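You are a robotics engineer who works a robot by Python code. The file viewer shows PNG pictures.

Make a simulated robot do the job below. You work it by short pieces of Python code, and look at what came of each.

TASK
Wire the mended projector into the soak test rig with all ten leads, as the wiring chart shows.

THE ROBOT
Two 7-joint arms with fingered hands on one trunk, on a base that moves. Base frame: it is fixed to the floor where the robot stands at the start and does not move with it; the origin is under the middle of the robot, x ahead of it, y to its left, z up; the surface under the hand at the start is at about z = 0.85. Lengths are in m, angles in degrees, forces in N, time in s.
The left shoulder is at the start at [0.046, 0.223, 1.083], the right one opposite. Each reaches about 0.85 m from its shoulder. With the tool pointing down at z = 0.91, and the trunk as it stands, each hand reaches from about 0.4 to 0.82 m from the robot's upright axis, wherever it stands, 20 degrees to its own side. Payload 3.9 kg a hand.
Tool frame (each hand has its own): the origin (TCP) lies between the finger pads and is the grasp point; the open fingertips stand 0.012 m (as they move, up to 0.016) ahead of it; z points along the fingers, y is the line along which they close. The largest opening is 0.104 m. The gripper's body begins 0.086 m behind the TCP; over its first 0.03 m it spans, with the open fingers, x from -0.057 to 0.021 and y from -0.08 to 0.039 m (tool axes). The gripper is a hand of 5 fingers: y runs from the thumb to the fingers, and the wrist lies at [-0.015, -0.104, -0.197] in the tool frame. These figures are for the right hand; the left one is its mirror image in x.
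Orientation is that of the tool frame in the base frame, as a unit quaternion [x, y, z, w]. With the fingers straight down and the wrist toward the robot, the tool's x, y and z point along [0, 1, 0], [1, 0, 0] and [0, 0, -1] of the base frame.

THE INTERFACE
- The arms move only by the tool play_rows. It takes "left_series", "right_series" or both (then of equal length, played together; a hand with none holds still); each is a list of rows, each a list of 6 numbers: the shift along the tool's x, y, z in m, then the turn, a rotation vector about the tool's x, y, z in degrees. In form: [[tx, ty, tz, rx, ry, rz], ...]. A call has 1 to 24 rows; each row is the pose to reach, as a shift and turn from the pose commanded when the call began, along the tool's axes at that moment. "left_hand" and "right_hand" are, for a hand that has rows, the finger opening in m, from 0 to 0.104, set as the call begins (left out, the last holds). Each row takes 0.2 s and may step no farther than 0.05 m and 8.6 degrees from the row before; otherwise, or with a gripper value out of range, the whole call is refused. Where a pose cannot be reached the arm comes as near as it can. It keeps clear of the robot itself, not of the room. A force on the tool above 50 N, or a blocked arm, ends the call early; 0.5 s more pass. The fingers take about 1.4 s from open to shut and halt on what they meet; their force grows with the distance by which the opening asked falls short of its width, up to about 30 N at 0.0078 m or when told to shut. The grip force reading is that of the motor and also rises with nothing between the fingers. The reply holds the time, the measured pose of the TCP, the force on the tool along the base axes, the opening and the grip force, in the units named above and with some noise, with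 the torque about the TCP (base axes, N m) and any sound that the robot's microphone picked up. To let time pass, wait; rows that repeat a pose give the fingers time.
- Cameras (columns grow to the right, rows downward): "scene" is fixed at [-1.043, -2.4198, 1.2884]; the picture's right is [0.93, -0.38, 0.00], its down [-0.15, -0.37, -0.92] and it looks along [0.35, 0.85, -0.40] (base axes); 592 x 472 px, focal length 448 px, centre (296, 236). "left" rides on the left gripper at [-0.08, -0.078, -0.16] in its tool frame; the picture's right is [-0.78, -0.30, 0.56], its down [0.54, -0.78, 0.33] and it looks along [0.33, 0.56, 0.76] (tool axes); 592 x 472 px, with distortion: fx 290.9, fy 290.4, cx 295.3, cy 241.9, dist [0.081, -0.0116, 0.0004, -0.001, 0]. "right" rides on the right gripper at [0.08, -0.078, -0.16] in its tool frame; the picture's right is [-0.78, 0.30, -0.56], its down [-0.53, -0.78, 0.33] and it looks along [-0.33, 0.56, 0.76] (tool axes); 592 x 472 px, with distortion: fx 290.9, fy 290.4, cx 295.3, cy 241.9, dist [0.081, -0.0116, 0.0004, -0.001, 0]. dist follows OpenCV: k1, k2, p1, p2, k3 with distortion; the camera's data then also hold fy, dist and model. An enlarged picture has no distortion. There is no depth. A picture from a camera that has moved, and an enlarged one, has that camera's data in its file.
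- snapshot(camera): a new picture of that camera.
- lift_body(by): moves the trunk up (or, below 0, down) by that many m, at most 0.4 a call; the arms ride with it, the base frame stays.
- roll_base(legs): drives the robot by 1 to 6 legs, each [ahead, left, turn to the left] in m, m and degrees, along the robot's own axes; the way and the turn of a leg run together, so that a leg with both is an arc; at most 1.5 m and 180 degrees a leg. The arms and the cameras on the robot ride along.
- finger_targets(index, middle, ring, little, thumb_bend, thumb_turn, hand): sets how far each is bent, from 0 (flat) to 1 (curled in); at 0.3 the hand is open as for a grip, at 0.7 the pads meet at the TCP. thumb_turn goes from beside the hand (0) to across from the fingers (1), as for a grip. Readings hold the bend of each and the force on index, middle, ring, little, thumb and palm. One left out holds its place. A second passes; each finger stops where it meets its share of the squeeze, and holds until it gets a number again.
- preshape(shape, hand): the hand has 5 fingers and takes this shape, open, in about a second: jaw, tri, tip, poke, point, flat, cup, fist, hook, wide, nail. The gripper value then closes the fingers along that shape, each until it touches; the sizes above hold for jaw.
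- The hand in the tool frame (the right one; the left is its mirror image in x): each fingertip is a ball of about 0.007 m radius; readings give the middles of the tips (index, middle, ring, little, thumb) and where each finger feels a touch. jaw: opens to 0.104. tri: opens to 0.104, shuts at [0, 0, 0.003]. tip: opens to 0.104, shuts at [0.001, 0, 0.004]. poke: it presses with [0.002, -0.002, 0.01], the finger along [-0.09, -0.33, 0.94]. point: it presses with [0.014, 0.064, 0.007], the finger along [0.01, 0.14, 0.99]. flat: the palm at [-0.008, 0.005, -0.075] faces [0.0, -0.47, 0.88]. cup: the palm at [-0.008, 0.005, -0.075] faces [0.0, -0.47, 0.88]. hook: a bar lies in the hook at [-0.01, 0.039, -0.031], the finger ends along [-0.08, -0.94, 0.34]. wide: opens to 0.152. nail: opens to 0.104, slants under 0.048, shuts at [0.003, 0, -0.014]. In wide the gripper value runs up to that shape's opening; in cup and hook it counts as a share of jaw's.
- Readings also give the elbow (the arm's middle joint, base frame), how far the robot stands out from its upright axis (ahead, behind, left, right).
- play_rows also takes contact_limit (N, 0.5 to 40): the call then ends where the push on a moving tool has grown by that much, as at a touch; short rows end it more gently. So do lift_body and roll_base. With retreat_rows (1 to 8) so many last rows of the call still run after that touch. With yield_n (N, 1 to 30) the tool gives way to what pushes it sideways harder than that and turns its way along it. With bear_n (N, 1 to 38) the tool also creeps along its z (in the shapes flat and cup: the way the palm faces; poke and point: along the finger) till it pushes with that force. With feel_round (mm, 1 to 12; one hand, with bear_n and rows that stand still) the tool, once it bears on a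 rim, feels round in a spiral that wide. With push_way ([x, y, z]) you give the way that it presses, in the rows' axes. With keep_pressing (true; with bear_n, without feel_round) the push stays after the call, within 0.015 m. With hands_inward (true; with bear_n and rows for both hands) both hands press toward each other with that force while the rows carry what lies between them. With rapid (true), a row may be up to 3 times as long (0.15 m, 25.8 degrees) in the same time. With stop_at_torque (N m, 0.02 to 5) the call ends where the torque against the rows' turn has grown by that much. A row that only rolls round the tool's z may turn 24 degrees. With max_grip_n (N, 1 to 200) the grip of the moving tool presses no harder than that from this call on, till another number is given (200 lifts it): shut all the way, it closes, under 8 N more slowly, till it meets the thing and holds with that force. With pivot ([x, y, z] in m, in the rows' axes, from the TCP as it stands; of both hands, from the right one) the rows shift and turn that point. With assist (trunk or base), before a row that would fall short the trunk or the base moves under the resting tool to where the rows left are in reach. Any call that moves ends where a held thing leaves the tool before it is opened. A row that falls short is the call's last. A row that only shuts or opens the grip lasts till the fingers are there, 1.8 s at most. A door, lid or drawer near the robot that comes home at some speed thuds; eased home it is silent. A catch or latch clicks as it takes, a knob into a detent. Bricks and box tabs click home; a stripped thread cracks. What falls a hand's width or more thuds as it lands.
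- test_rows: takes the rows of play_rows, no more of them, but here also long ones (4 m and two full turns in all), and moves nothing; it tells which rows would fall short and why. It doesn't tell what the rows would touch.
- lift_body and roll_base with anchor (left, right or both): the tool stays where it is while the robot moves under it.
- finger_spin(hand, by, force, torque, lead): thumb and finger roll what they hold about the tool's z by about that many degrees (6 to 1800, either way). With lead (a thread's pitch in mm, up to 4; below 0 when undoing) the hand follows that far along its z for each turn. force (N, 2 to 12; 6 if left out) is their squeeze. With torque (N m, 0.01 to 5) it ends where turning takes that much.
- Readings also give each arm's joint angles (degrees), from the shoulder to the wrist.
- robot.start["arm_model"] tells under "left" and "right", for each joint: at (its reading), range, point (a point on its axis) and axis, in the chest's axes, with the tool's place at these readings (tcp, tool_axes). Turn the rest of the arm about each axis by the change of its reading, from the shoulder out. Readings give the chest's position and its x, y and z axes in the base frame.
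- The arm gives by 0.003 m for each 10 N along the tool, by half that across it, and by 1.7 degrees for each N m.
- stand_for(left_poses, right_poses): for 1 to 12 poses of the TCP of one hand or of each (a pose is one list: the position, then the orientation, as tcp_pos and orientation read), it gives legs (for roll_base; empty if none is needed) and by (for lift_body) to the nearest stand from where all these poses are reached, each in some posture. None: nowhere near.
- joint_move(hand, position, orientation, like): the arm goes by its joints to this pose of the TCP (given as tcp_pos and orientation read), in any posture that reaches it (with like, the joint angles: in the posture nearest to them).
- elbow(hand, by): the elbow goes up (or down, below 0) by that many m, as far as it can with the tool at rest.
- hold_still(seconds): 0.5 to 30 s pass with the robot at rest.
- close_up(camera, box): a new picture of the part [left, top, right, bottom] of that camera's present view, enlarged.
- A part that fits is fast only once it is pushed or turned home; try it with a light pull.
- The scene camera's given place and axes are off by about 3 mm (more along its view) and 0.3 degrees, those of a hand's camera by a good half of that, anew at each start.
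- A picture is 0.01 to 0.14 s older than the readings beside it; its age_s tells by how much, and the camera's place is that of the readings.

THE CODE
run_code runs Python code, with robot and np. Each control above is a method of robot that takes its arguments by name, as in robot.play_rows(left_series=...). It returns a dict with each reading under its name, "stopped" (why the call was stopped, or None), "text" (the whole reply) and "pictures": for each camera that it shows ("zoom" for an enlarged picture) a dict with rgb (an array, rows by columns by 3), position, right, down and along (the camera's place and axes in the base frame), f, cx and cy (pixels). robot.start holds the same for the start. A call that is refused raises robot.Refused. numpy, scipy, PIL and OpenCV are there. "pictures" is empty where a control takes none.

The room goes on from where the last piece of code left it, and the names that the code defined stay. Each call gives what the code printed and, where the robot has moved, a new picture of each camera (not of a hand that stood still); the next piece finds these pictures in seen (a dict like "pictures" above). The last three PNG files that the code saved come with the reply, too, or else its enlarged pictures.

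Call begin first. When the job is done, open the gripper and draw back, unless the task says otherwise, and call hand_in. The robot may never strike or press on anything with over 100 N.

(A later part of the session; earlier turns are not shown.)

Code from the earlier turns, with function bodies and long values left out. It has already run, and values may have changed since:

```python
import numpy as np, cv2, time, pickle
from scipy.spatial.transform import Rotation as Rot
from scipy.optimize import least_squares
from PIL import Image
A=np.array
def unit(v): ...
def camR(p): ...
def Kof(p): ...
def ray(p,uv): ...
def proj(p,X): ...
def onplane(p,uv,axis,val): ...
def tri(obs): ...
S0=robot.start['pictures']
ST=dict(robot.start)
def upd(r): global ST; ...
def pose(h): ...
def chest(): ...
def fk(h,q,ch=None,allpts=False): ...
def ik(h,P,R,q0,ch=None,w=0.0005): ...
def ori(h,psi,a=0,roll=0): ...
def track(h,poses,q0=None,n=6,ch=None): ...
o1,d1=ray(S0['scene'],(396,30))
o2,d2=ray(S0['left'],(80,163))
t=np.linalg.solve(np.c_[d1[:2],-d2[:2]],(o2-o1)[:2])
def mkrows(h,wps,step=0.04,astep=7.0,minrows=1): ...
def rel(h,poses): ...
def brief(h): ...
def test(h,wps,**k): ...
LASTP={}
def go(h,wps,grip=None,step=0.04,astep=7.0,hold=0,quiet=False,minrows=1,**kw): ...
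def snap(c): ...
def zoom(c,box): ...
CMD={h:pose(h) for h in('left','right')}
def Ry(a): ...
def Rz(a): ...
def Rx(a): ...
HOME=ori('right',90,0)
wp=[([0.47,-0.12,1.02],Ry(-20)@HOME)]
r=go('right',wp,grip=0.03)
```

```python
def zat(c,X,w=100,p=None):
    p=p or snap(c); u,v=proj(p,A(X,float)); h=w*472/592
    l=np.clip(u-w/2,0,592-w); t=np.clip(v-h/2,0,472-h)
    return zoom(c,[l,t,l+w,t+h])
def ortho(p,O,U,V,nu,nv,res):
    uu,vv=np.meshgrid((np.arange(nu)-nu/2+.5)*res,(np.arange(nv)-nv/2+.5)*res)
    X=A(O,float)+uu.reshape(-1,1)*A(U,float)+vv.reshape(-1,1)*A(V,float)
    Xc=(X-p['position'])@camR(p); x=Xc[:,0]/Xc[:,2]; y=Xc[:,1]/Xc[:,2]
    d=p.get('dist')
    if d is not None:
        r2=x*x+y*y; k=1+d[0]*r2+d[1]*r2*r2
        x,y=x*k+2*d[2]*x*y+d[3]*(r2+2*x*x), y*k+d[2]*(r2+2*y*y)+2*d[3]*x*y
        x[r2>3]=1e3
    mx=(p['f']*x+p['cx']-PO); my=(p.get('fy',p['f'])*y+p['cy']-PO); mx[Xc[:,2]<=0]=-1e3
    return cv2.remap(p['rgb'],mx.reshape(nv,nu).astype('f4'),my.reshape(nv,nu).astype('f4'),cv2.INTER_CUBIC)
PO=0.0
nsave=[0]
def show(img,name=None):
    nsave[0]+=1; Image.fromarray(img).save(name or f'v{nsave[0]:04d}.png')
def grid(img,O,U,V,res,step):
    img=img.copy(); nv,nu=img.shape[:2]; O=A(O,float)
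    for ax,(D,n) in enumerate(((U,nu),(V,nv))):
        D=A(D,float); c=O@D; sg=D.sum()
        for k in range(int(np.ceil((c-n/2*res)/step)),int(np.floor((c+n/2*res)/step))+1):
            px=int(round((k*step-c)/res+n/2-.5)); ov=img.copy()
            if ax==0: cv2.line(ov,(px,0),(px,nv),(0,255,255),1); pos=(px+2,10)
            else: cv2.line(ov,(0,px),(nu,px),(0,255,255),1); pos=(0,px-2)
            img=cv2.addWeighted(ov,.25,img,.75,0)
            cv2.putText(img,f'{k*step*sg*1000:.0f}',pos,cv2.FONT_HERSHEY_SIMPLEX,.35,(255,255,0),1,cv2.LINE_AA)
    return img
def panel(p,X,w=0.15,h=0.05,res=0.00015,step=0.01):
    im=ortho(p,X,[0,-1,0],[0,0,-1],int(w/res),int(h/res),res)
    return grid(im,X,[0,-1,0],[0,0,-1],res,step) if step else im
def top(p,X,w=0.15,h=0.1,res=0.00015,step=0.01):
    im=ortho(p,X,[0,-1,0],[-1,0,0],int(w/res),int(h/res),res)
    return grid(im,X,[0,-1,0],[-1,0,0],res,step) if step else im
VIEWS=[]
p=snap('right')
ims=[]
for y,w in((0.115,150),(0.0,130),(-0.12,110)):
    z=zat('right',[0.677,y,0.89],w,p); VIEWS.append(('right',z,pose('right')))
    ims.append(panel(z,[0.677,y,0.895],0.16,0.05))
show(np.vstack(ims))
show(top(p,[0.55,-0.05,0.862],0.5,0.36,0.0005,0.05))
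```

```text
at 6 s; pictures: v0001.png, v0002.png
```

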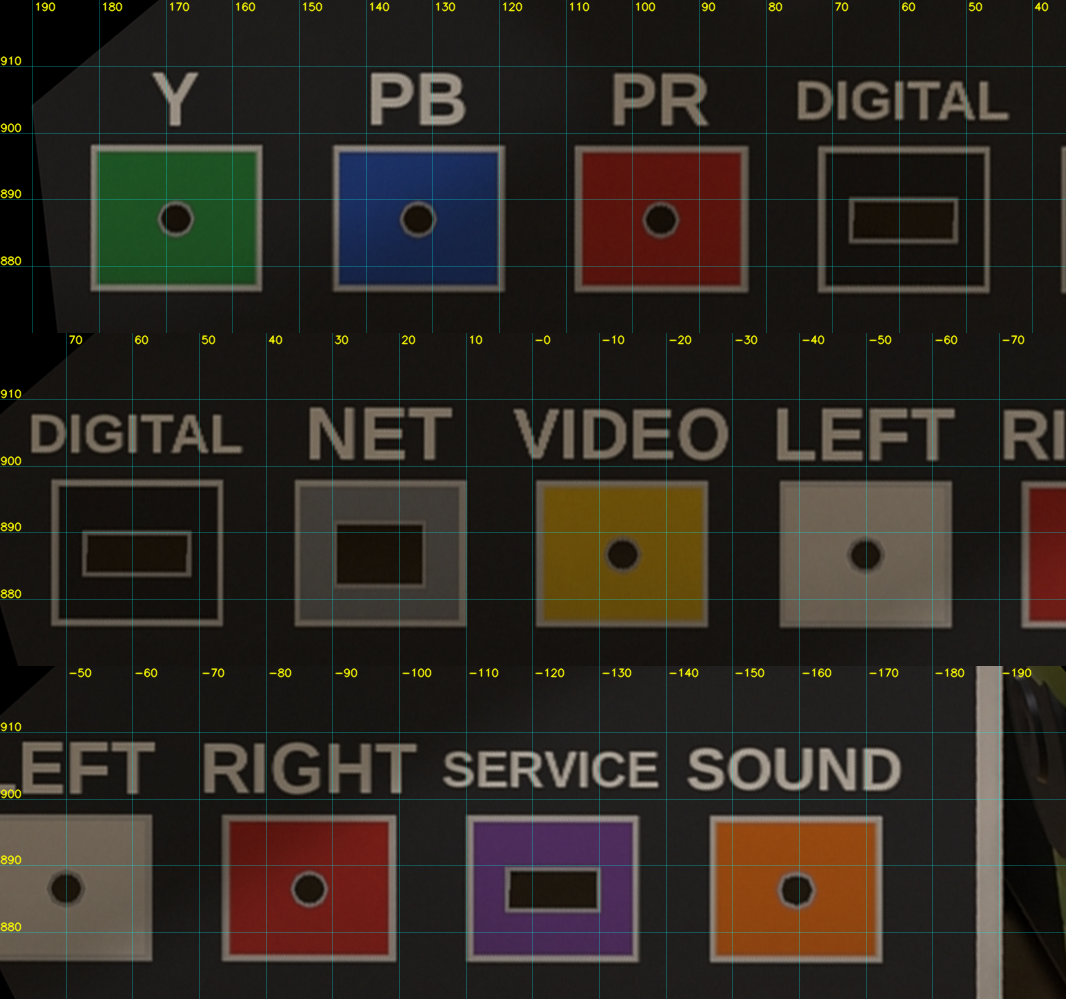

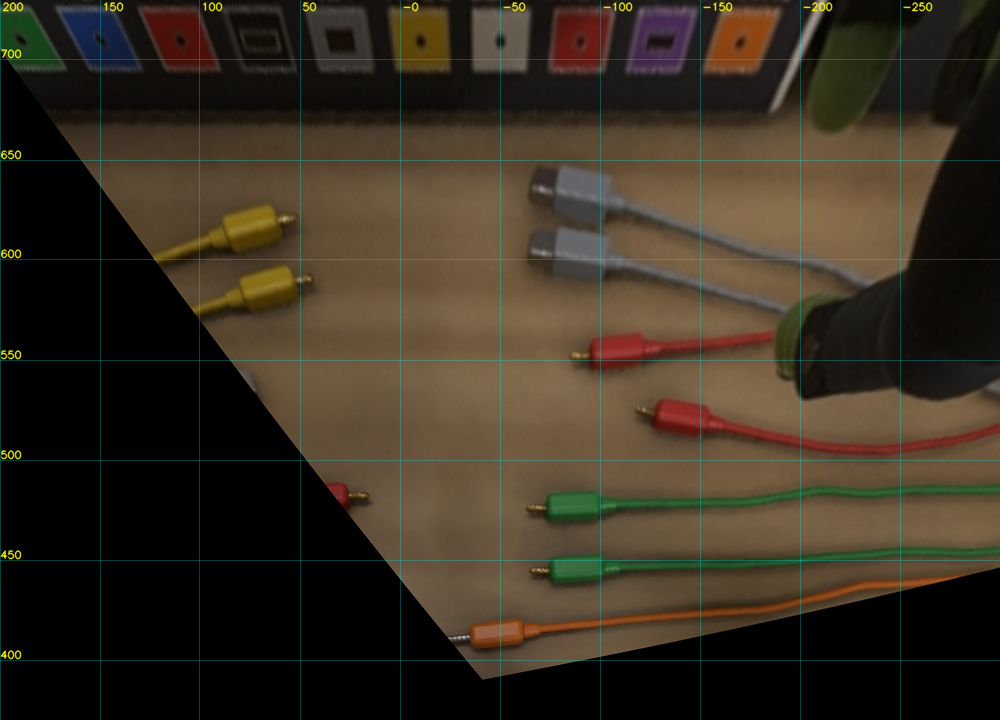

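```python
names=['Y','PB','PR','DIGITAL','NET','VIDEO','LEFT','RIGHT','SERVICE','SOUND']
SOCK={'P_'+n:A([0.677,0.1686-0.03645*i,0.8868]) for i,n in enumerate(names)}
def findsock(p,X,rng=0.005,res=0.0001):
    hw,hh=0.0145,0.0122
    nu=2*int((hw+rng)/res)+1; nv=2*int((hh+rng)/res)+1
    cs=proj(p,A([X+A([0,a*(hw),b*(hh)]) for a in(-1,1) for b in(-1,1)]))
    H,W=p['rgb'].shape[:2]
    if cs.min()<0 or cs[:,0].max()>W or cs[:,1].max()>H: return None
    im=ortho(p,X,[0,-1,0],[0,0,-1],nu,nv,res).astype('f4')
    im=np.log(im+15); im=cv2.GaussianBlur(im,(0,0),1.5)-cv2.GaussianBlur(im,(0,0),8)
    a,b=int(hw/res),int(hh/res); cu,cv_=nu//2,nv//2
    def sc(du,dv):
        P=im[cv_+dv-b:cv_+dv+b+1,cu+du-a:cu+du+a+1]
        return float((P*P[::-1,::-1]).sum()/(P*P).sum())
    n=int(rng/res)-3
    best=max((sc(u,v),u,v) for u in range(-n,n+1,3) for v in range(-n,n+1,3))
    best=max((sc(u,v),u,v) for u in range(best[1]-2,best[1]+3) for v in range(best[2]-2,best[2]+3))
    s,u,v=best
    f=lambda m,c,q:0.5*(m-q)/(m-2*c+q)
    du=u+f(sc(u-1,v),s,sc(u+1,v)); dv=v+f(sc(u,v-1),s,sc(u,v+1))
    Y=X+A([0,-du*res,-dv*res])
    return Y,s
for h,z,_ in VIEWS:
    for n,X in SOCK.items():
        o=findsock(z,X)
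        if o: print(n,o[0],round(o[1],2))
r=go('right',[([0.50,-0.30,1.02],Ry(-25)@HOME)])
p=snap('right')
show(panel(p,[0.677,-0.3,0.92],0.3,0.16,0.0003,0.02))
```

```text
P_Y [0.677  0.1685 0.8872] 0.96
P_PB [0.677  0.1322 0.8872] 0.97
P_PR [0.677  0.0957 0.8871] 0.97
P_DIGITAL [0.677  0.0593 0.887 ] 0.92
P_DIGITAL [0.677  0.0593 0.8869] 0.89
P_NET [0.677  0.0229 0.8869] 0.91
P_VIDEO [ 0.677  -0.0134  0.8868] 0.94
P_LEFT [ 0.677  -0.0499  0.8868] 0.96
P_RIGHT [ 0.677  -0.0864  0.8866] 0.96
P_SERVICE [ 0.677  -0.123   0.8865] 0.92
P_SOUND [ 0.677  -0.1595  0.8865] 0.95
right P=[ 0.4983 -0.2957  1.0232] F=[-0.5, 0.1, -0.4] gap=0.0274 gf=0.0 q=[110.0, 67.7, -87.8, 134.0, -134.9, 73.5, -107.5]
at 8 s; pictures: scene, right, v0003.png
```

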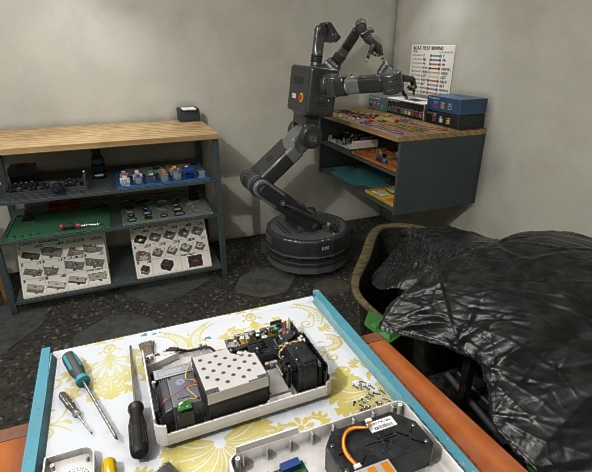

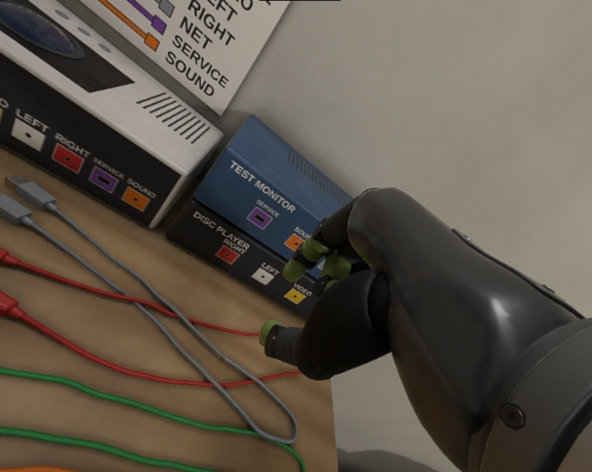

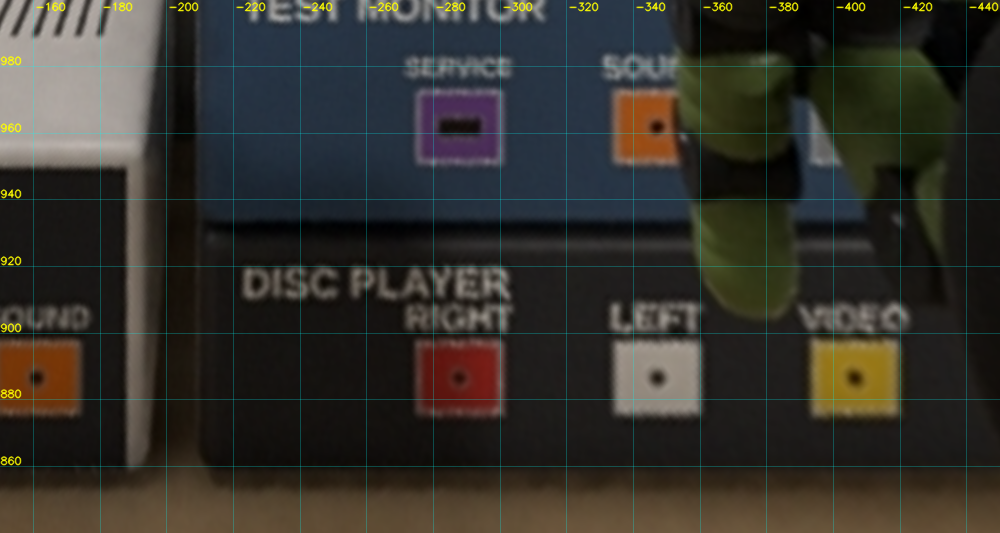

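```python
for n,y in(('RIGHT',-0.288),('LEFT',-0.347),('VIDEO',-0.406)): SOCK['D_'+n]=A([0.677,y,0.8865])
for n,y in(('SERVICE',-0.288),('SOUND',-0.347),('NET',-0.406)): SOCK['M_'+n]=A([0.677,y,0.9617])
OBS=[]; vid=[0]
def observe(h,keys=None,verbose=True):
    p=snap(h); todo=[]; vid[0]+=1
    for n,X in SOCK.items():
        if keys and n not in keys: continue
        if (X-p['position'])@p['along']<0.08: continue
        u,v=proj(p,X)
        if 15<u<577 and 15<v<457: todo.append(n)
    got=[]
    while todo:
        n=todo[0]; X=SOCK[n]; 
        uv=proj(p,X); near=[m for m in todo if np.abs(proj(p,SOCK[m])-uv).max()<60]
        Xc=np.mean([SOCK[m] for m in near],0)
        z=zat(h,Xc,130,p)
        for m in near:
            todo.remove(m); o=findsock(z,SOCK[m])
            if o and o[1]>0.75:
                OBS.append(dict(h=h,n=m,v=vid[0],pos=A(z['position']),R=camR(z),dirc=unit(camR(z).T@(o[0]-z['position'])),s=o[1])); got.append(m)
    if verbose: print(h,'view',vid[0],got)
for h,z,_ in VIEWS:
    for m,X in SOCK.items():
        o=findsock(z,X)
        if o and o[1]>.75: OBS.append(dict(h=h,n=m,v=0,pos=A(z['position']),R=camR(z),dirc=unit(camR(z).T@(o[0]-z['position'])),s=o[1]))
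observe('right')
for P,R in [([0.52,-0.42,1.0],Ry(-30)@HOME),([0.56,-0.36,1.02],Ry(-30)@Rz(30)@HOME),([0.56,-0.2,0.99],ori('right',30,35)),([0.58,-0.33,0.97],ori('right',0,40)),([0.58,-0.15,0.95],ori('right',0,40))]:
    t=test('right',[(P,R)]).split('\n')[0]; print(t)
    if 'every row' in t:
        go('right',[(P,R)],hold=1); observe('right')
```

```text
right view 1 ['P_LEFT', 'P_RIGHT', 'P_SERVICE', 'P_SOUND', 'D_RIGHT', 'D_LEFT', 'M_SERVICE', 'D_VIDEO']
every row is in reach
right P=[ 0.5199 -0.4181  1.0039] F=[0.3, -0.1, -0.5] gap=0.0274 gf=0.1 q=[102.9, 86.4, -88.4, 125.7, -137.0, 48.3, -122.0]
right view 2 ['D_RIGHT', 'D_LEFT', 'D_VIDEO', 'M_NET', 'M_SOUND']
every row is in reach
right P=[ 0.5584 -0.3581  1.0221] F=[0.6, 0.9, -0.2] gap=0.0274 gf=0.1 q=[107.9, 75.9, -90.2, 114.6, -112.4, 38.7, -164.0]
right view 3 ['P_NET', 'P_VIDEO', 'P_LEFT', 'P_RIGHT', 'P_SERVICE', 'P_SOUND', 'D_RIGHT', 'D_VIDEO', 'M_SOUND']
every row is in reach
right P=[ 0.5603 -0.1982  0.9911] F=[0.1, -0.5, 0.2] gap=0.0274 gf=0.0 q=[99.9, 36.3, -83.0, 114.7, -133.8, 103.3, -38.3]
right view 4 []
every row is in reach
right P=[ 0.5769 -0.3287  0.9725] F=[0.4, -1.0, 0.4] gap=0.0274 gf=0.1 q=[111.2, 42.3, -103.0, 109.2, -129.4, 105.1, -14.8]
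right view 5 []
every row is in reach
right P=[ 0.5809 -0.148   0.9521] F=[0.6, -0.8, -0.3] gap=0.0274 gf=0.0 q=[116.0, 9.2, -113.8, 93.0, -112.1, 102.8, 3.1]
right view 6 []
at 19 s; pictures: scene, right, 067_zoom.png, 068_zoom.png, 069_zoom.png
```

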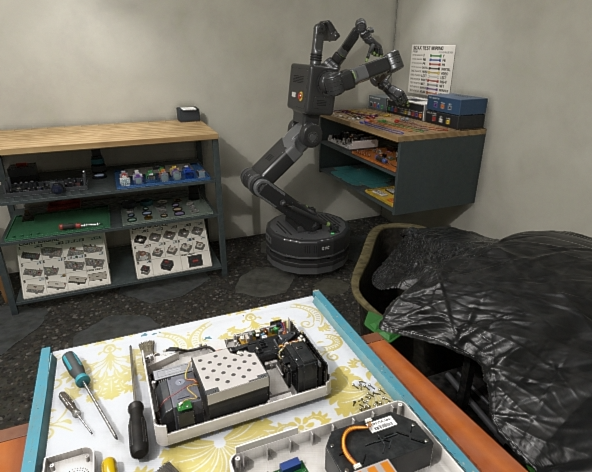

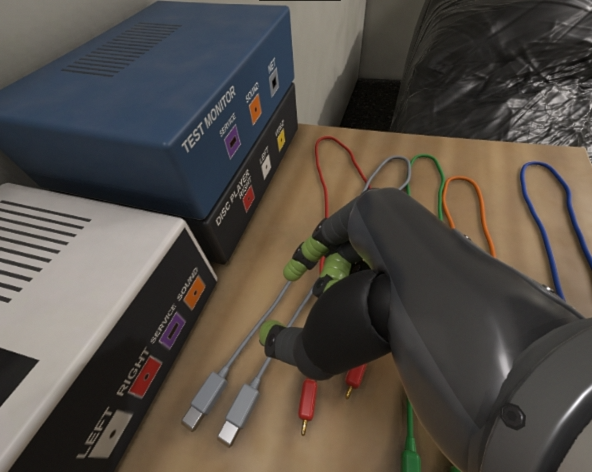

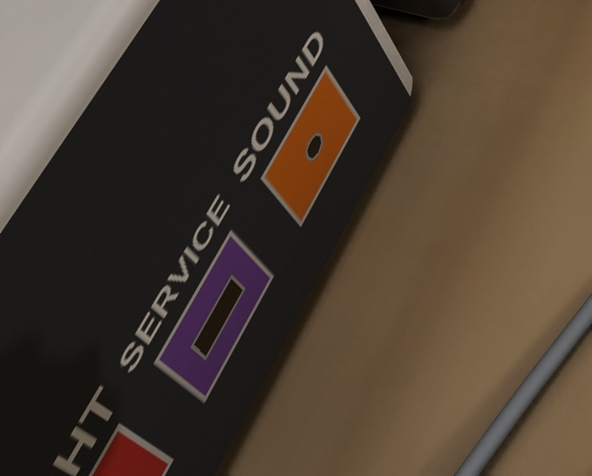

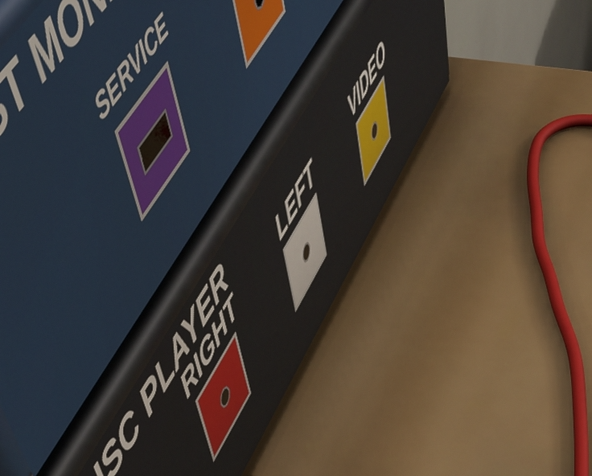

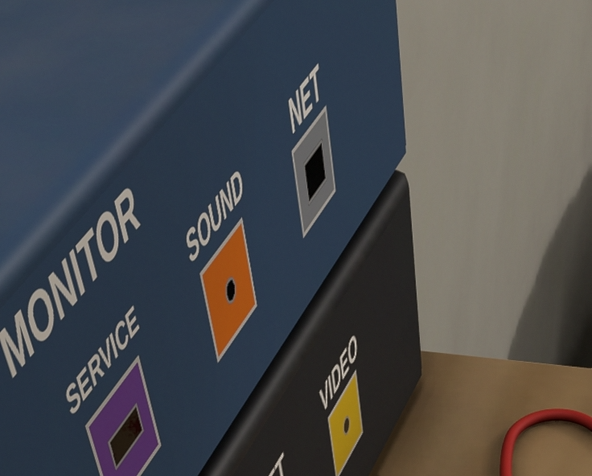

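```python
def tri_obs(os):
    M=np.zeros((3,3)); b=np.zeros(3)
    for o in os:
        d=o['R']@o['dirc']; P=np.eye(3)-np.outer(d,d); M+=P; b+=P@o['pos']
    X=np.linalg.solve(M,b)
    return X,[round(float(np.linalg.norm(np.cross(X-o['pos'],o['R']@o['dirc']))*1000),2) for o in os]
for n in SOCK:
    os=[o for o in OBS if o['n']==n]
    if len({o['v'] for o in os})>1: print(n,tri_obs(os))
z=zat('right',SOCK['P_SERVICE'],170)
show(panel(z,SOCK['P_SERVICE'],0.12,0.07))
```

```text
P_NET (array([0.6816, 0.0238, 0.883 ]), [0.27, 0.27])
P_VIDEO (array([ 0.6815, -0.013 ,  0.883 ]), [0.27, 0.27])
P_LEFT (array([ 0.6814, -0.05  ,  0.8831]), [0.28, 0.26, 0.32])
P_RIGHT (array([ 0.6813, -0.0869,  0.8831]), [0.23, 0.26, 0.32])
P_SERVICE (array([ 0.6813, -0.124 ,  0.883 ]), [0.22, 0.25, 0.33])
P_SOUND (array([ 0.6813, -0.161 ,  0.8829]), [0.2, 0.25, 0.34])
D_RIGHT (array([ 0.681 , -0.2895,  0.8832]), [0.1, 0.64, 0.72])
D_LEFT (array([ 0.6803, -0.3492,  0.8842]), [0.22, 0.22])
D_VIDEO (array([ 0.6806, -0.4096,  0.8834]), [0.2, 0.64, 0.84])
M_SOUND (array([ 0.6546, -0.3482,  0.9722]), [0.2, 0.2])
at 19 s; pictures: v0004.png
```

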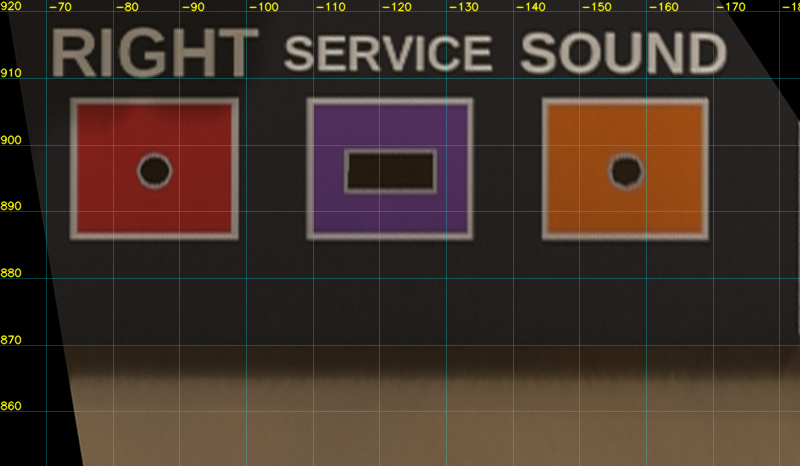

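```python
for i,n in enumerate(names): SOCK['P_'+n]=A([0.6815,-0.161+0.037*(9-i),0.883])
for n,y in(('RIGHT',-0.2895),('LEFT',-0.3495),('VIDEO',-0.4095)): SOCK['D_'+n]=A([0.6815,y,0.883])
for n,y in(('SERVICE',-0.2895),('SOUND',-0.3495),('NET',-0.4095)): SOCK['M_'+n]=A([0.6815,y,0.959])
observe('right')
for P,R in [([0.58,-0.33,0.97],ori('right',0,40)),([0.56,-0.2,0.99],ori('right',30,35)),([0.55,-0.08,0.95],Ry(-30)@HOME),([0.55,-0.33,0.95],Ry(-40)@HOME),([0.5,-0.15,0.98],Ry(-20)@Rz(35)@HOME),([0.45,-0.15,1.1],Ry(-10)@HOME)]:
    t=test('right',[(P,R)]).split('\n')[0]; print(t)
    if 'every row' in t:
        go('right',[(P,R)],hold=1); observe('right')
for n in SOCK:
    os=[o for o in OBS if o['n']==n]
    if len({o['v'] for o in os})>1: print(n,tri_obs(os))
p=snap('right');show(top(p,[0.5,-0.2,0.857],0.7,0.45,0.0007,0.05))
```

```text
right view 7 ['M_SOUND']
every row is in reach
right P=[ 0.5814 -0.3297  0.9724] F=[0.0, 1.1, -0.4] gap=0.0274 gf=0.2 q=[123.3, 38.1, -120.5, 108.4, -121.4, 94.8, -8.0]
right view 8 []
every row is in reach
right P=[ 0.5606 -0.1975  0.9908] F=[0.1, -0.5, -0.6] gap=0.0274 gf=0.0 q=[127.3, 32.4, -116.0, 114.6, -119.0, 83.0, -23.5]
right view 9 ['P_LEFT', 'P_RIGHT', 'P_SERVICE', 'P_SOUND', 'D_RIGHT', 'D_LEFT', 'M_SERVICE', 'D_VIDEO', 'M_SOUND', 'M_NET']
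every row is in reach
right P=[ 0.5483 -0.0804  0.9485] F=[0.5, -0.3, 0.8] gap=0.0274 gf=0.0 q=[126.6, 12.6, -127.0, 116.0, -144.4, 74.6, -55.9]
right view 10 ['P_PB', 'P_PR', 'P_DIGITAL', 'P_NET', 'P_VIDEO', 'P_LEFT', 'P_RIGHT']
right hand would fall short: row 1 (row 1: joint 3, 5 at its end (1 is at the shoulder); short by 0.112 m and 5.0 degrees; another posture of the arm reaches the last pose; with assist the robot looks for a place from which the rows are in reach)
every row is in reach
right P=[ 0.4999 -0.1482  0.9794] F=[0.6, 0.0, -0.3] gap=0.0274 gf=0.0 q=[136.2, 40.1, -126.5, 125.6, -131.6, 42.3, -108.1]
right view 11 ['P_Y', 'P_PB', 'P_PR', 'P_DIGITAL', 'P_NET', 'P_VIDEO', 'P_LEFT', 'P_RIGHT', 'D_LEFT', 'D_VIDEO']
every row is in reach
right P=[ 0.4506 -0.149   1.1009] F=[0.4, 0.6, -0.1] gap=0.0274 gf=0.1 q=[151.6, 33.1, -112.9, 120.8, -93.8, 71.1, -93.1]
right view 12 ['P_PB', 'P_PR', 'P_DIGITAL', 'P_NET', 'P_VIDEO', 'P_LEFT', 'P_RIGHT', 'P_SERVICE', 'P_SOUND']
P_Y (array([0.6908, 0.1776, 0.8759]), [0.66, 0.66])
P_PB (array([0.6876, 0.1378, 0.8783]), [0.64, 0.77, 0.91, 0.45])
P_PR (array([0.6875, 0.1001, 0.8783]), [0.6, 0.74, 0.84, 0.48])
P_DIGITAL (array([0.6876, 0.0625, 0.8783]), [0.46, 0.42, 0.62, 0.88, 0.65])
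P_NET (array([0.6826, 0.0238, 0.8819]), [0.6, 1.05, 0.76, 1.98, 0.61])
P_VIDEO (array([ 0.6825, -0.0132,  0.882 ]), [0.6, 1.1, 0.84, 1.99, 0.66])
P_LEFT (array([ 0.6827, -0.05  ,  0.8821]), [0.24, 0.89, 0.91, 2.2, 0.49, 2.55, 1.01])
P_RIGHT (array([ 0.6827, -0.0871,  0.8821]), [0.17, 0.93, 0.99, 2.1, 0.54, 2.52, 1.08])
P_SERVICE (array([ 0.6822, -0.124 ,  0.8829]), [0.34, 0.61, 0.82, 1.74, 1.35])
P_SOUND (array([ 0.6822, -0.1612,  0.8828]), [0.3, 0.61, 0.85, 1.69, 1.43])
D_RIGHT (array([ 0.683 , -0.2897,  0.8821]), [0.4, 0.75, 1.01, 1.24])
D_LEFT (array([ 0.6814, -0.3502,  0.8833]), [0.7, 1.04, 1.76, 2.65])
D_VIDEO (array([ 0.6813, -0.4104,  0.8832]), [0.56, 1.06, 0.96, 1.95, 2.55])
M_SERVICE (array([ 0.6847, -0.2907,  0.958 ]), [0.69, 0.69])
M_SOUND (array([ 0.6835, -0.3501,  0.9592]), [0.96, 1.62, 1.47, 0.82])
M_NET (array([ 0.6827, -0.4099,  0.9598]), [0.75, 0.75])
at 29 s; pictures: scene, right, v0005.png
```

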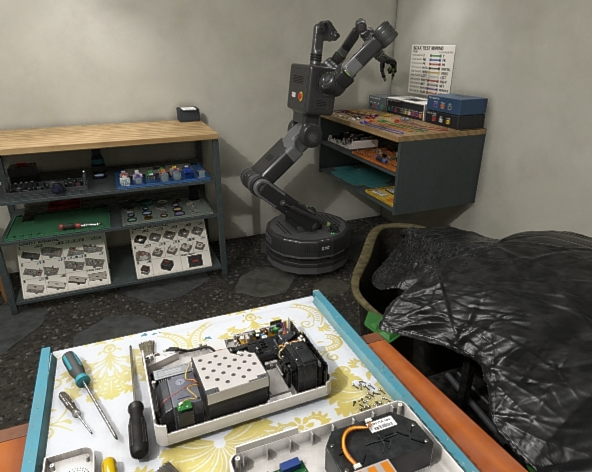

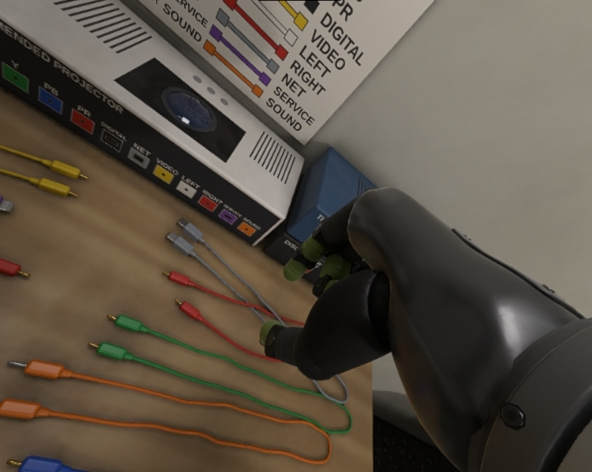

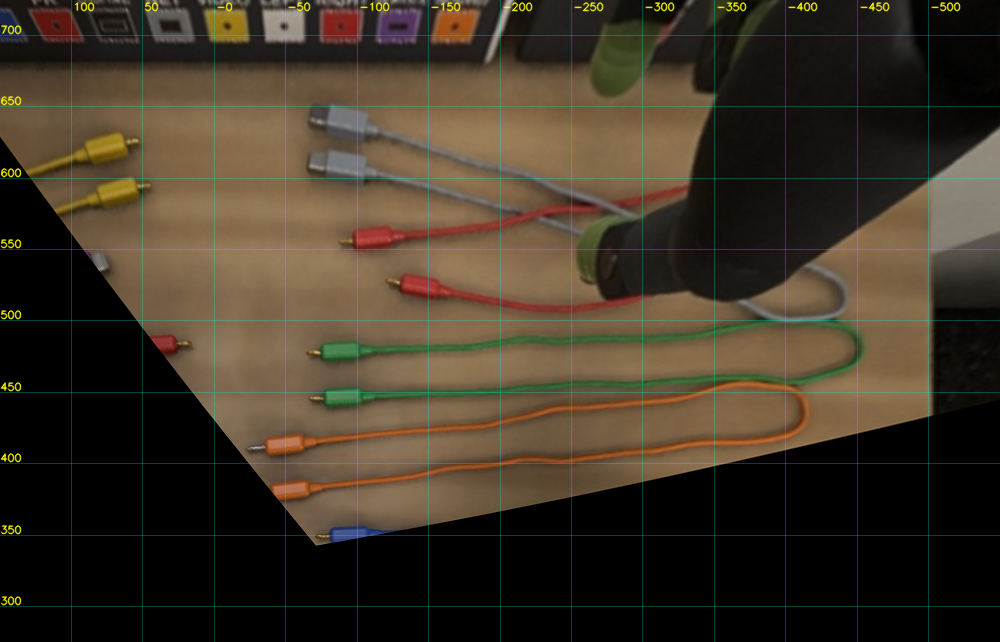

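```python
CAL={'left':np.zeros(7),'right':np.zeros(7)}
def ba(sv=(0.0003,0.04),verbose=True,usef=True):
    ns=[n for n in SOCK if len({o['v'] for o in OBS if o['n']==n})>1]
    os=[o for o in OBS if o['n'] in ns]; vs=sorted({o['v'] for o in os})
    ni=A([ns.index(o['n']) for o in os]); vi=A([vs.index(o['v']) for o in os]); hi=A([o['h']=='right' for o in os]).astype(int)
    pos=A([o['pos'] for o in os]); Rs=A([o['R'] for o in os]); dc=A([o['dirc'] for o in os]); m=dc[:,:2]/dc[:,2:]
    x0=np.r_[CAL['left'],CAL['right'],np.concatenate([SOCK[n] for n in ns]),np.zeros(6*len(vs))]
    def res(x,raw=False):
        c=x[:14].reshape(2,7); X=x[14:14+3*len(ns)].reshape(-1,3); V=x[14+3*len(ns):].reshape(-1,6)
        Xc=np.einsum('nji,nj->ni',Rs,X[ni]-pos)-c[hi,:3]-V[vi,:3]
        Xc=Rot.from_rotvec(c[hi,3:6]+V[vi,3:]).inv().apply(Xc)
        e=(Xc[:,:2]/Xc[:,2:]*(1+c[hi,6:7])-m)*Xc[:,2:]
        if raw: return e,V
        return np.r_[e.ravel()/0.00015,(c[:,:3]/0.002).ravel(),(c[:,3:6]/0.004).ravel(),c[:,6]/(0.003 if usef else 1e-6),(V[:,:3]/sv[0]).ravel(),(V[:,3:]/np.radians(sv[1])).ravel()]
    s=least_squares(res,x0,loss='soft_l1',f_scale=2,x_scale=1e-3)
    e,V=res(s.x,True); cov=np.linalg.inv(s.jac.T@s.jac); sd=np.sqrt(np.diag(cov))
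    CAL['left'],CAL['right']=s.x[:7].copy(),s.x[7:14].copy()
    for i,n in enumerate(ns): SOCK[n]=s.x[14+3*i:17+3*i].copy()
    if verbose:
        print('rms mm',np.sqrt((e**2).mean())*1000,'max',np.abs(e).max()*1000,'cost',s.cost)
        for k,h in enumerate(('left','right')): print(h,CAL[h][:3]*1000,np.degrees(CAL[h][3:6]),CAL[h][6],'sd',sd[7*k:7*k+3]*1000,np.degrees(sd[7*k+3:7*k+6]))
        for i,n in enumerate(ns): print(n,SOCK[n],sd[14+3*i:17+3*i]*1000)
        for v,vv in zip(vs,V): print(v,(vv[:3]*1000).round(2),np.degrees(vv[3:]).round(3))
ba()
# reading noise
ps=[snap('right') for i in range(6)]
print(np.std([p['position'] for p in ps],0)*1000,np.degrees(np.std([p['along'] for p in ps],0)))
```

```text
rms mm 0.041376554198585457 max 0.12481778364211517 cost 26.859118075870015
left [0. 0. 0.] [0. 0. 0.] 0.0 sd [2. 2. 2.] [0.2292 0.2292 0.2292]
right [ 1.2341 -0.148   1.3521] [ 0.1196  0.0858 -0.1031] 0.0012983318305833389 sd [0.7426 0.5808 1.1181] [0.0691 0.0833 0.0748]
P_Y [0.6834 0.1704 0.883 ] [1.2105 0.8876 1.3478]
P_PB [0.6835 0.1335 0.8831] [0.9657 0.6518 1.2286]
P_PR [0.6834 0.0964 0.8832] [0.9139 0.5618 1.1873]
P_DIGITAL [0.6834 0.0594 0.8833] [0.8727 0.4887 1.1534]
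P_NET [0.6833 0.0223 0.8834] [0.7807 0.4293 1.1022]
P_VIDEO [ 0.6832 -0.0145  0.8835] [0.7608 0.389  1.0778]
P_LEFT [ 0.6831 -0.0516  0.8837] [0.7403 0.357  1.0534]
P_RIGHT [ 0.683  -0.0886  0.8838] [0.734  0.3295 1.0375]
P_SERVICE [ 0.6829 -0.1257  0.884 ] [0.7366 0.312  1.0297]
P_SOUND [ 0.6829 -0.1626  0.8841] [0.7444 0.2951 1.0216]
D_RIGHT [ 0.6826 -0.2911  0.8846] [0.789  0.2892 0.9881]
D_LEFT [ 0.6826 -0.351   0.8847] [0.8379 0.3421 0.9884]
D_VIDEO [ 0.6826 -0.411   0.8848] [0.8909 0.4073 0.9866]
M_SERVICE [ 0.6824 -0.2909  0.9607] [0.871  0.349  1.0249]
M_SOUND [ 0.6825 -0.3508  0.9607] [0.7801 0.3324 0.9331]
M_NET [ 0.6825 -0.4107  0.9608] [0.8711 0.4213 0.9462]
0 [ 0.04  0.25 -0.59] [-0.008 -0.013 -0.044]
1 [0.04 0.01 0.09] [-0.012  0.005  0.028]
2 [-0.01  0.12 -0.03] [-0.012 -0.004 -0.004]
3 [0.29 0.23 0.09] [-0.015  0.026 -0.08 ]
7 [ 0.02 -0.08 -0.03] [0.01  0.001 0.002]
9 [-0.4  -0.05  0.42] [ 0.004 -0.018  0.03 ]
10 [ 0.59  0.18 -0.45] [-0.01   0.022 -0.   ]
11 [ 0.11 -0.71 -0.03] [0.054 0.022 0.056]
12 [-1.03 -0.17  0.5 ] [ 0.002 -0.039 -0.006]
[0. 0. 0.] [0. 0. 0.]
at 29 s; pictures: none, as the robot has not moved
```

```python
def cal(p,h):
    q=dict(p); c=CAL[h]; R=camR(p)
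    q['position']=A(p['position'])+R@c[:3]; R2=R@Rot.from_rotvec(c[3:6]).as_matrix()
    q['right'],q['down'],q['along']=R2.T
    q['f']=p['f']*(1+c[6])
    if 'fy' in p: q['fy']=p['fy']*(1+c[6])
    q['raw']={k:v for k,v in p.items() if k!='rgb'}
    return q
def sync():
    for h in('left','right'): CMD[h]=pose(h)
def roll(legs,**k):
    r=upd(robot.roll_base(legs=legs,**k)); sync(); print('base',r['stopped'],ST['robot x, y, heading'],ST['stands out']); return r
def jmove(h,P,R,like=None):
    k={} if like is None else dict(like=[float(v) for v in like])
    r=upd(robot.joint_move(hand=h,position=[float(v) for v in P],orientation=[float(v) for v in Rot.from_matrix(R).as_quat()],**k)); CMD[h]=pose(h); print(r['stopped'],brief(h),ST[h+'_elbow']); return r
jmove('right',[0.45,-0.33,1.08],HOME,like=[90,45,-60,110,-120,100,-120])
roll([[0,-0.12,0]])
print(brief('left'),ST['left_elbow'])
for s in(0.5,1):
    P,R=CMD['left']
    go('left',[(P+(A([0.52,0.12,1.0])-P)*s,Ry(-20*s)@HOME)],grip=0.03); print(ST['left_elbow'],ST['stands out'])
```

```text
None right P=[ 0.4508 -0.3306  1.0803] F=[0.6, -0.4, -0.6] gap=0.0274 gf=0.0 q=[100.7, 61.8, -56.2, 118.1, -101.3, 100.2, -129.2] [0.2121, -0.5637, 1.1142]
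base None [-0.0016, -0.1791, 0.2] [0.622, 0.41, 0.468, 0.582]
left P=[0.5542 0.0602 1.182 ] F=[-0.2, -0.2, -0.5] gap=0.1039 gf=0.0 q=[103.4, 33.0, -41.3, 83.1, 58.5, -114.5, 32.1] [0.321, 0.2136, 1.1401]
left P=[0.5361 0.092  1.094 ] F=[0.8, 0.2, -0.4] gap=0.0303 gf=0.0 q=[88.8, 51.6, -44.0, 108.3, 60.0, -97.4, 41.4]
[0.2588, 0.2934, 1.0802] [0.594, 0.41, 0.551, 0.58]
left P=[0.5177 0.1209 1.0022] F=[-0.5, -0.3, 0.0] gap=0.0299 gf=0.1 q=[67.0, 69.4, -43.0, 124.9, 49.1, -73.1, 49.8]
[0.1625, 0.346, 1.0388] [0.565, 0.41, 0.602, 0.579]
at 37 s; pictures: scene, right, left
```

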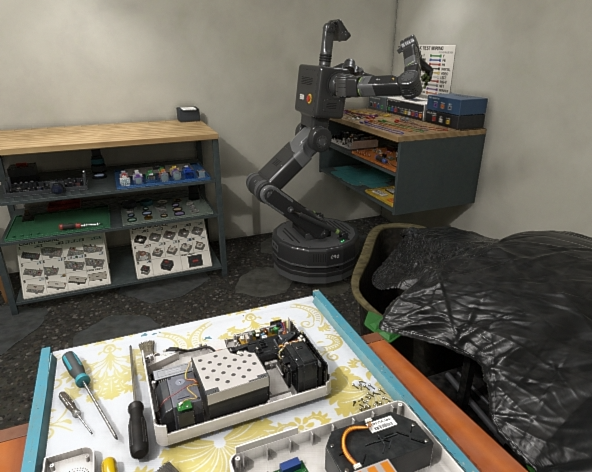

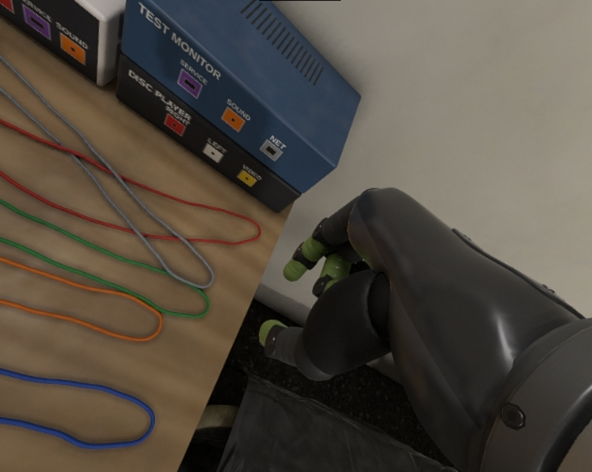

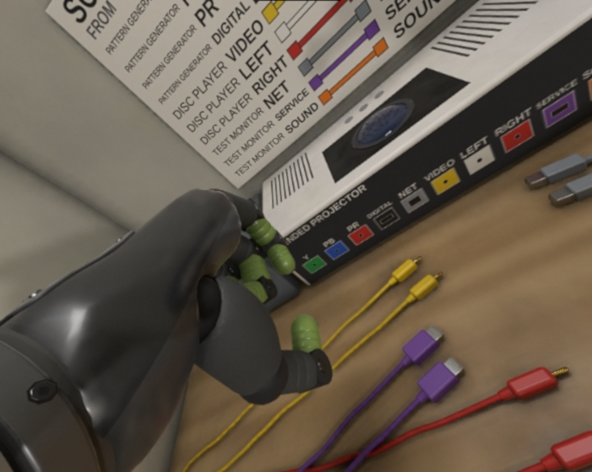

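```python
def wait(s=0.5):
    r=upd(robot.hold_still(seconds=s)); return r
def goL(wps,lim=0.375,chunk=2,**kw):
    poses=mkrows('left',wps,kw.pop('step',0.04),kw.pop('astep',7))
    while poses:
        ch,poses=poses[:chunk],poses[chunk:]
        y0=ST['left_elbow'][1]
        r=go('left',ch,quiet=True,step=0.05,astep=8.5,**kw)
        y=ST['left_elbow'][1]
        if r['stopped']: print('stopped',r['stopped']); break
        if poses and y+max(0,y-y0)>lim and y>y0: print('elbow guard',y); break
    print(brief('left'),ST['left_elbow']); return r
wait(); observe('left')
print(track('left',[([0.55,0.18,1.0],Rz(45)@Ry(-20)@HOME),([0.56,0.2,1.0],ori('left',-20,35))]))
goL([([0.56,0.17,1.0],Rz(45)@Ry(-20)@HOME)]); wait()
p=snap('left'); show(panel(p,[0.683,0.3,0.9],0.35,0.16,0.00035,0.02))
```

```text
left view 13 ['P_Y', 'P_PB', 'P_PR', 'P_DIGITAL', 'P_NET', 'P_VIDEO', 'P_LEFT', 'P_RIGHT', 'P_SERVICE']
[(array([  75.,   51.,  -52.,  112.,   23., -111.,   74.]), np.float64(0.0), array([0.2489, 0.2894, 1.0263])), (array([  61.,   56.,  -31.,  113.,   32., -102.,  107.]), np.float64(0.0), array([0.2072, 0.3094, 0.9946]))]
left P=[0.5602 0.1721 1.0011] F=[-0.3, -0.1, -0.3] gap=0.0299 gf=0.1 q=[76.9, 49.3, -52.6, 110.6, 22.5, -111.8, 73.7] [0.2576, 0.282, 1.0253]
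at 41 s; pictures: scene, left, v0006.png
```

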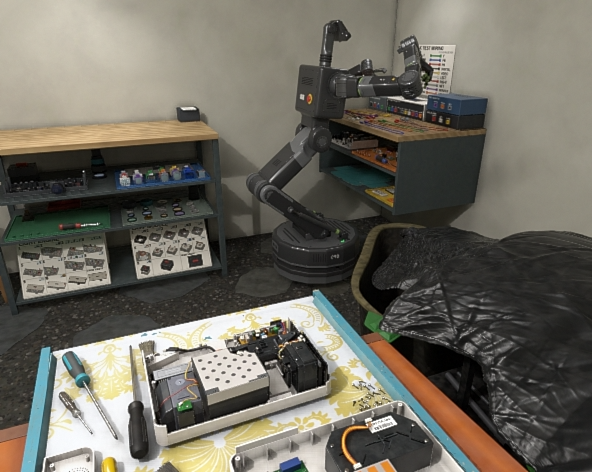

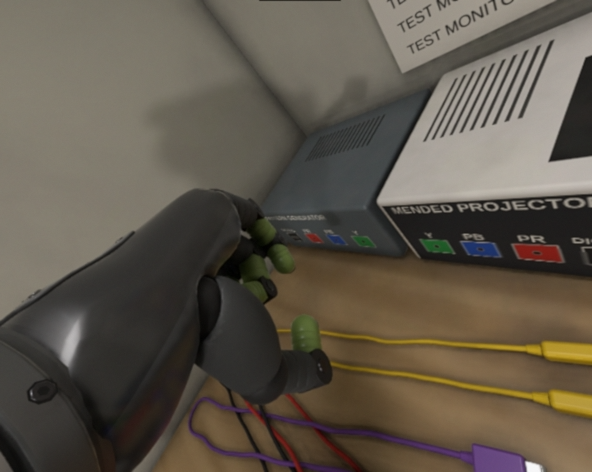

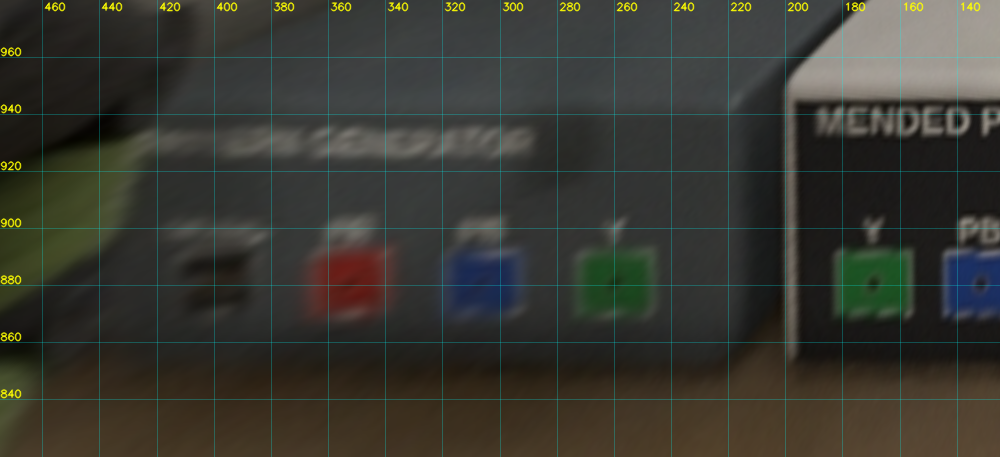

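```python
for n,y in(('Y',0.260),('PB',0.306),('PR',0.352),('DIGITAL',0.399)): SOCK['G_'+n]=A([0.6835,y,0.882])
observe('left')
for P,R in [([0.57,0.26,0.97],Rz(40)@Ry(-35)@HOME),([0.58,0.30,0.96],ori('left',-25,35)@np.eye(3)),([0.56,0.1,0.98],ori('left',-30,35)),([0.56,0.0,0.98],Rz(20)@Ry(-35)@HOME),([0.54,0.0,1.02],Rz(-20)@Ry(-20)@HOME)]:
    o=track('left',[(P,R)])[0]; t=test('left',[(P,R)]).split('\n')[0]; print(o,t)
    if 'every row' in t and o[2][1]<0.37:
        goL([(P,R)]); wait(); observe('left')
ba()
```

```text
left view 14 ['P_Y', 'P_PB', 'P_PR', 'G_Y', 'G_PB', 'G_PR', 'G_DIGITAL']
(array([ 65.,  65., -56., 114.,  10., -87.,  78.]), np.float64(0.0), array([0.1781, 0.3349, 1.0223])) every row is in reach
left P=[0.5701 0.2631 0.9679] F=[-0.3, 0.9, 0.5] gap=0.0299 gf=0.1 q=[64.0, 65.4, -53.5, 113.5, 9.6, -86.7, 77.7] [0.1765, 0.335, 1.0191]
left view 15 ['G_Y', 'G_PB', 'G_PR', 'G_DIGITAL']
(array([ 58.,  71., -38., 100.,  43., -74.,  99.]), np.float64(0.0), array([0.1452, 0.3489, 1.0293])) every row is in reach
left P=[0.5789 0.3014 0.9597] F=[0.5, -0.6, -0.3] gap=0.0299 gf=0.1 q=[57.9, 71.5, -38.0, 100.3, 44.0, -73.2, 99.3] [0.1421, 0.35, 1.0314]
left view 16 ['P_Y', 'G_Y', 'G_PB', 'G_PR', 'G_DIGITAL']
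(array([  68.,   51.,  -45.,  118.,   34., -101.,  113.]), np.float64(0.0), array([0.2384, 0.2919, 0.9995])) every row is in reach
left P=[0.5586 0.1013 0.9807] F=[-0.2, 0.0, 0.1] gap=0.0299 gf=0.0 q=[67.9, 51.8, -45.2, 118.4, 34.5, -100.8, 113.4] [0.2347, 0.293, 1.0039]
left view 17 ['P_Y', 'P_PB', 'P_PR', 'G_Y', 'P_DIGITAL', 'P_NET', 'G_PB', 'G_PR', 'G_DIGITAL']
(array([  81.,   39.,  -74.,  122.,    9., -103.,   82.]), np.float64(0.0), array([0.2998, 0.2359, 1.0248])) every row is in reach
left P=[0.5604 0.0023 0.9811] F=[-0.4, -0.3, 0.6] gap=0.0299 gf=0.1 q=[81.1, 39.7, -74.1, 122.9, 8.7, -103.5, 82.3] [0.2995, 0.2389, 1.0246]
left view 18 ['P_Y', 'P_PB', 'P_PR', 'P_DIGITAL', 'P_NET', 'P_VIDEO', 'P_LEFT', 'P_RIGHT', 'P_SERVICE']
(array([ 87.,  57., -63., 119.,  57., -65.,  43.]), np.float64(0.0), array([0.2326, 0.3096, 1.0686])) every row is in reach
left P=[0.5386 0.0008 1.0214] F=[0.9, 0.1, -0.8] gap=0.0299 gf=0.0 q=[87.2, 57.7, -62.6, 119.3, 57.3, -65.3, 43.4] [0.2316, 0.3129, 1.0684]
left view 19 []
rms mm 0.041725218227840984 max 0.18208527882691808 cost 41.514373359958235
left [-0.3267 -1.6354  3.708 ] [-0.1242 -0.0297  0.046 ] 0.0002046794583911677 sd [0.7282 0.477  0.6864] [0.069  0.0983 0.0611]
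right [0.7666 0.5391 2.2662] [ 0.1503  0.049  -0.1592] 0.0016622667684915275 sd [0.5511 0.4867 0.9172] [0.0604 0.0763 0.0504]
P_Y [0.6841 0.171  0.8811] [0.5429 0.3189 0.5573]
P_PB [0.684  0.1339 0.8812] [0.5363 0.3138 0.5669]
P_PR [0.6839 0.0967 0.8814] [0.52   0.2905 0.5517]
P_DIGITAL [0.6839 0.0596 0.8815] [0.5142 0.2798 0.543 ]
P_NET [0.6838 0.0225 0.8817] [0.4933 0.2727 0.5306]
P_VIDEO [ 0.6837 -0.0145  0.8819] [0.4871 0.2686 0.5325]
P_LEFT [ 0.6836 -0.0516  0.8821] [0.4771 0.2637 0.5331]
P_RIGHT [ 0.6835 -0.0886  0.8823] [0.4759 0.2595 0.5392]
P_SERVICE [ 0.6835 -0.1257  0.8824] [0.4858 0.2591 0.5569]
P_SOUND [ 0.6835 -0.1627  0.8826] [0.4986 0.2597 0.5813]
D_RIGHT [ 0.6834 -0.2912  0.8831] [0.5435 0.281  0.6353]
D_LEFT [ 0.6835 -0.3511  0.8833] [0.5807 0.3342 0.6606]
D_VIDEO [ 0.6836 -0.4112  0.8834] [0.6214 0.3907 0.6873]
M_SERVICE [ 0.6832 -0.291   0.9593] [0.6356 0.3428 0.6822]
M_SOUND [ 0.6834 -0.3509  0.9593] [0.5113 0.325  0.603 ]
M_NET [ 0.6834 -0.4109  0.9595] [0.6014 0.4116 0.6427]
G_Y [0.6841 0.261  0.8807] [0.6213 0.4112 0.6412]
G_PB [0.6842 0.3072 0.8805] [0.6725 0.5023 0.7032]
G_PR [0.6843 0.3535 0.8803] [0.7349 0.6313 0.7832]
G_DIGITAL [0.6844 0.3999 0.88  ] [0.8082 0.8037 0.8787]
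0 [ 0.03  0.29 -0.71] [-0.009 -0.021 -0.043]
1 [ 0.02 -0.01  0.15] [-0.01   0.007  0.025]
2 [ 0.02  0.12 -0.  ] [-0.012  0.    -0.004]
3 [0.22 0.25 0.07] [-0.021  0.02  -0.079]
7 [ 0.11 -0.02  0.01] [0.001 0.011 0.005]
9 [-0.21 -0.17  0.7 ] [ 0.017 -0.     0.024]
10 [ 0.38  0.32 -0.69] [-0.019  0.008 -0.006]
11 [ 0.01 -0.66 -0.11] [0.052 0.01  0.055]
12 [-0.94 -0.27  0.53] [ 0.011 -0.036  0.002]
13 [-0.09  0.11  0.12] [-0.024 -0.016 -0.018]
14 [ 0.24 -0.27  0.35] [ 0.026  0.05  -0.007]
15 [-0.32  0.26 -0.18] [-0.038 -0.052  0.006]
16 [0.15 0.09 0.02] [-0.009  0.015  0.004]
17 [ 0.3  -0.09 -0.27] [0.026 0.029 0.019]
18 [-0.29 -0.15  0.04] [ 0.014 -0.028 -0.002]
at 59 s; pictures: scene, left, 202_zoom.png, 203_zoom.png, 204_zoom.png
```

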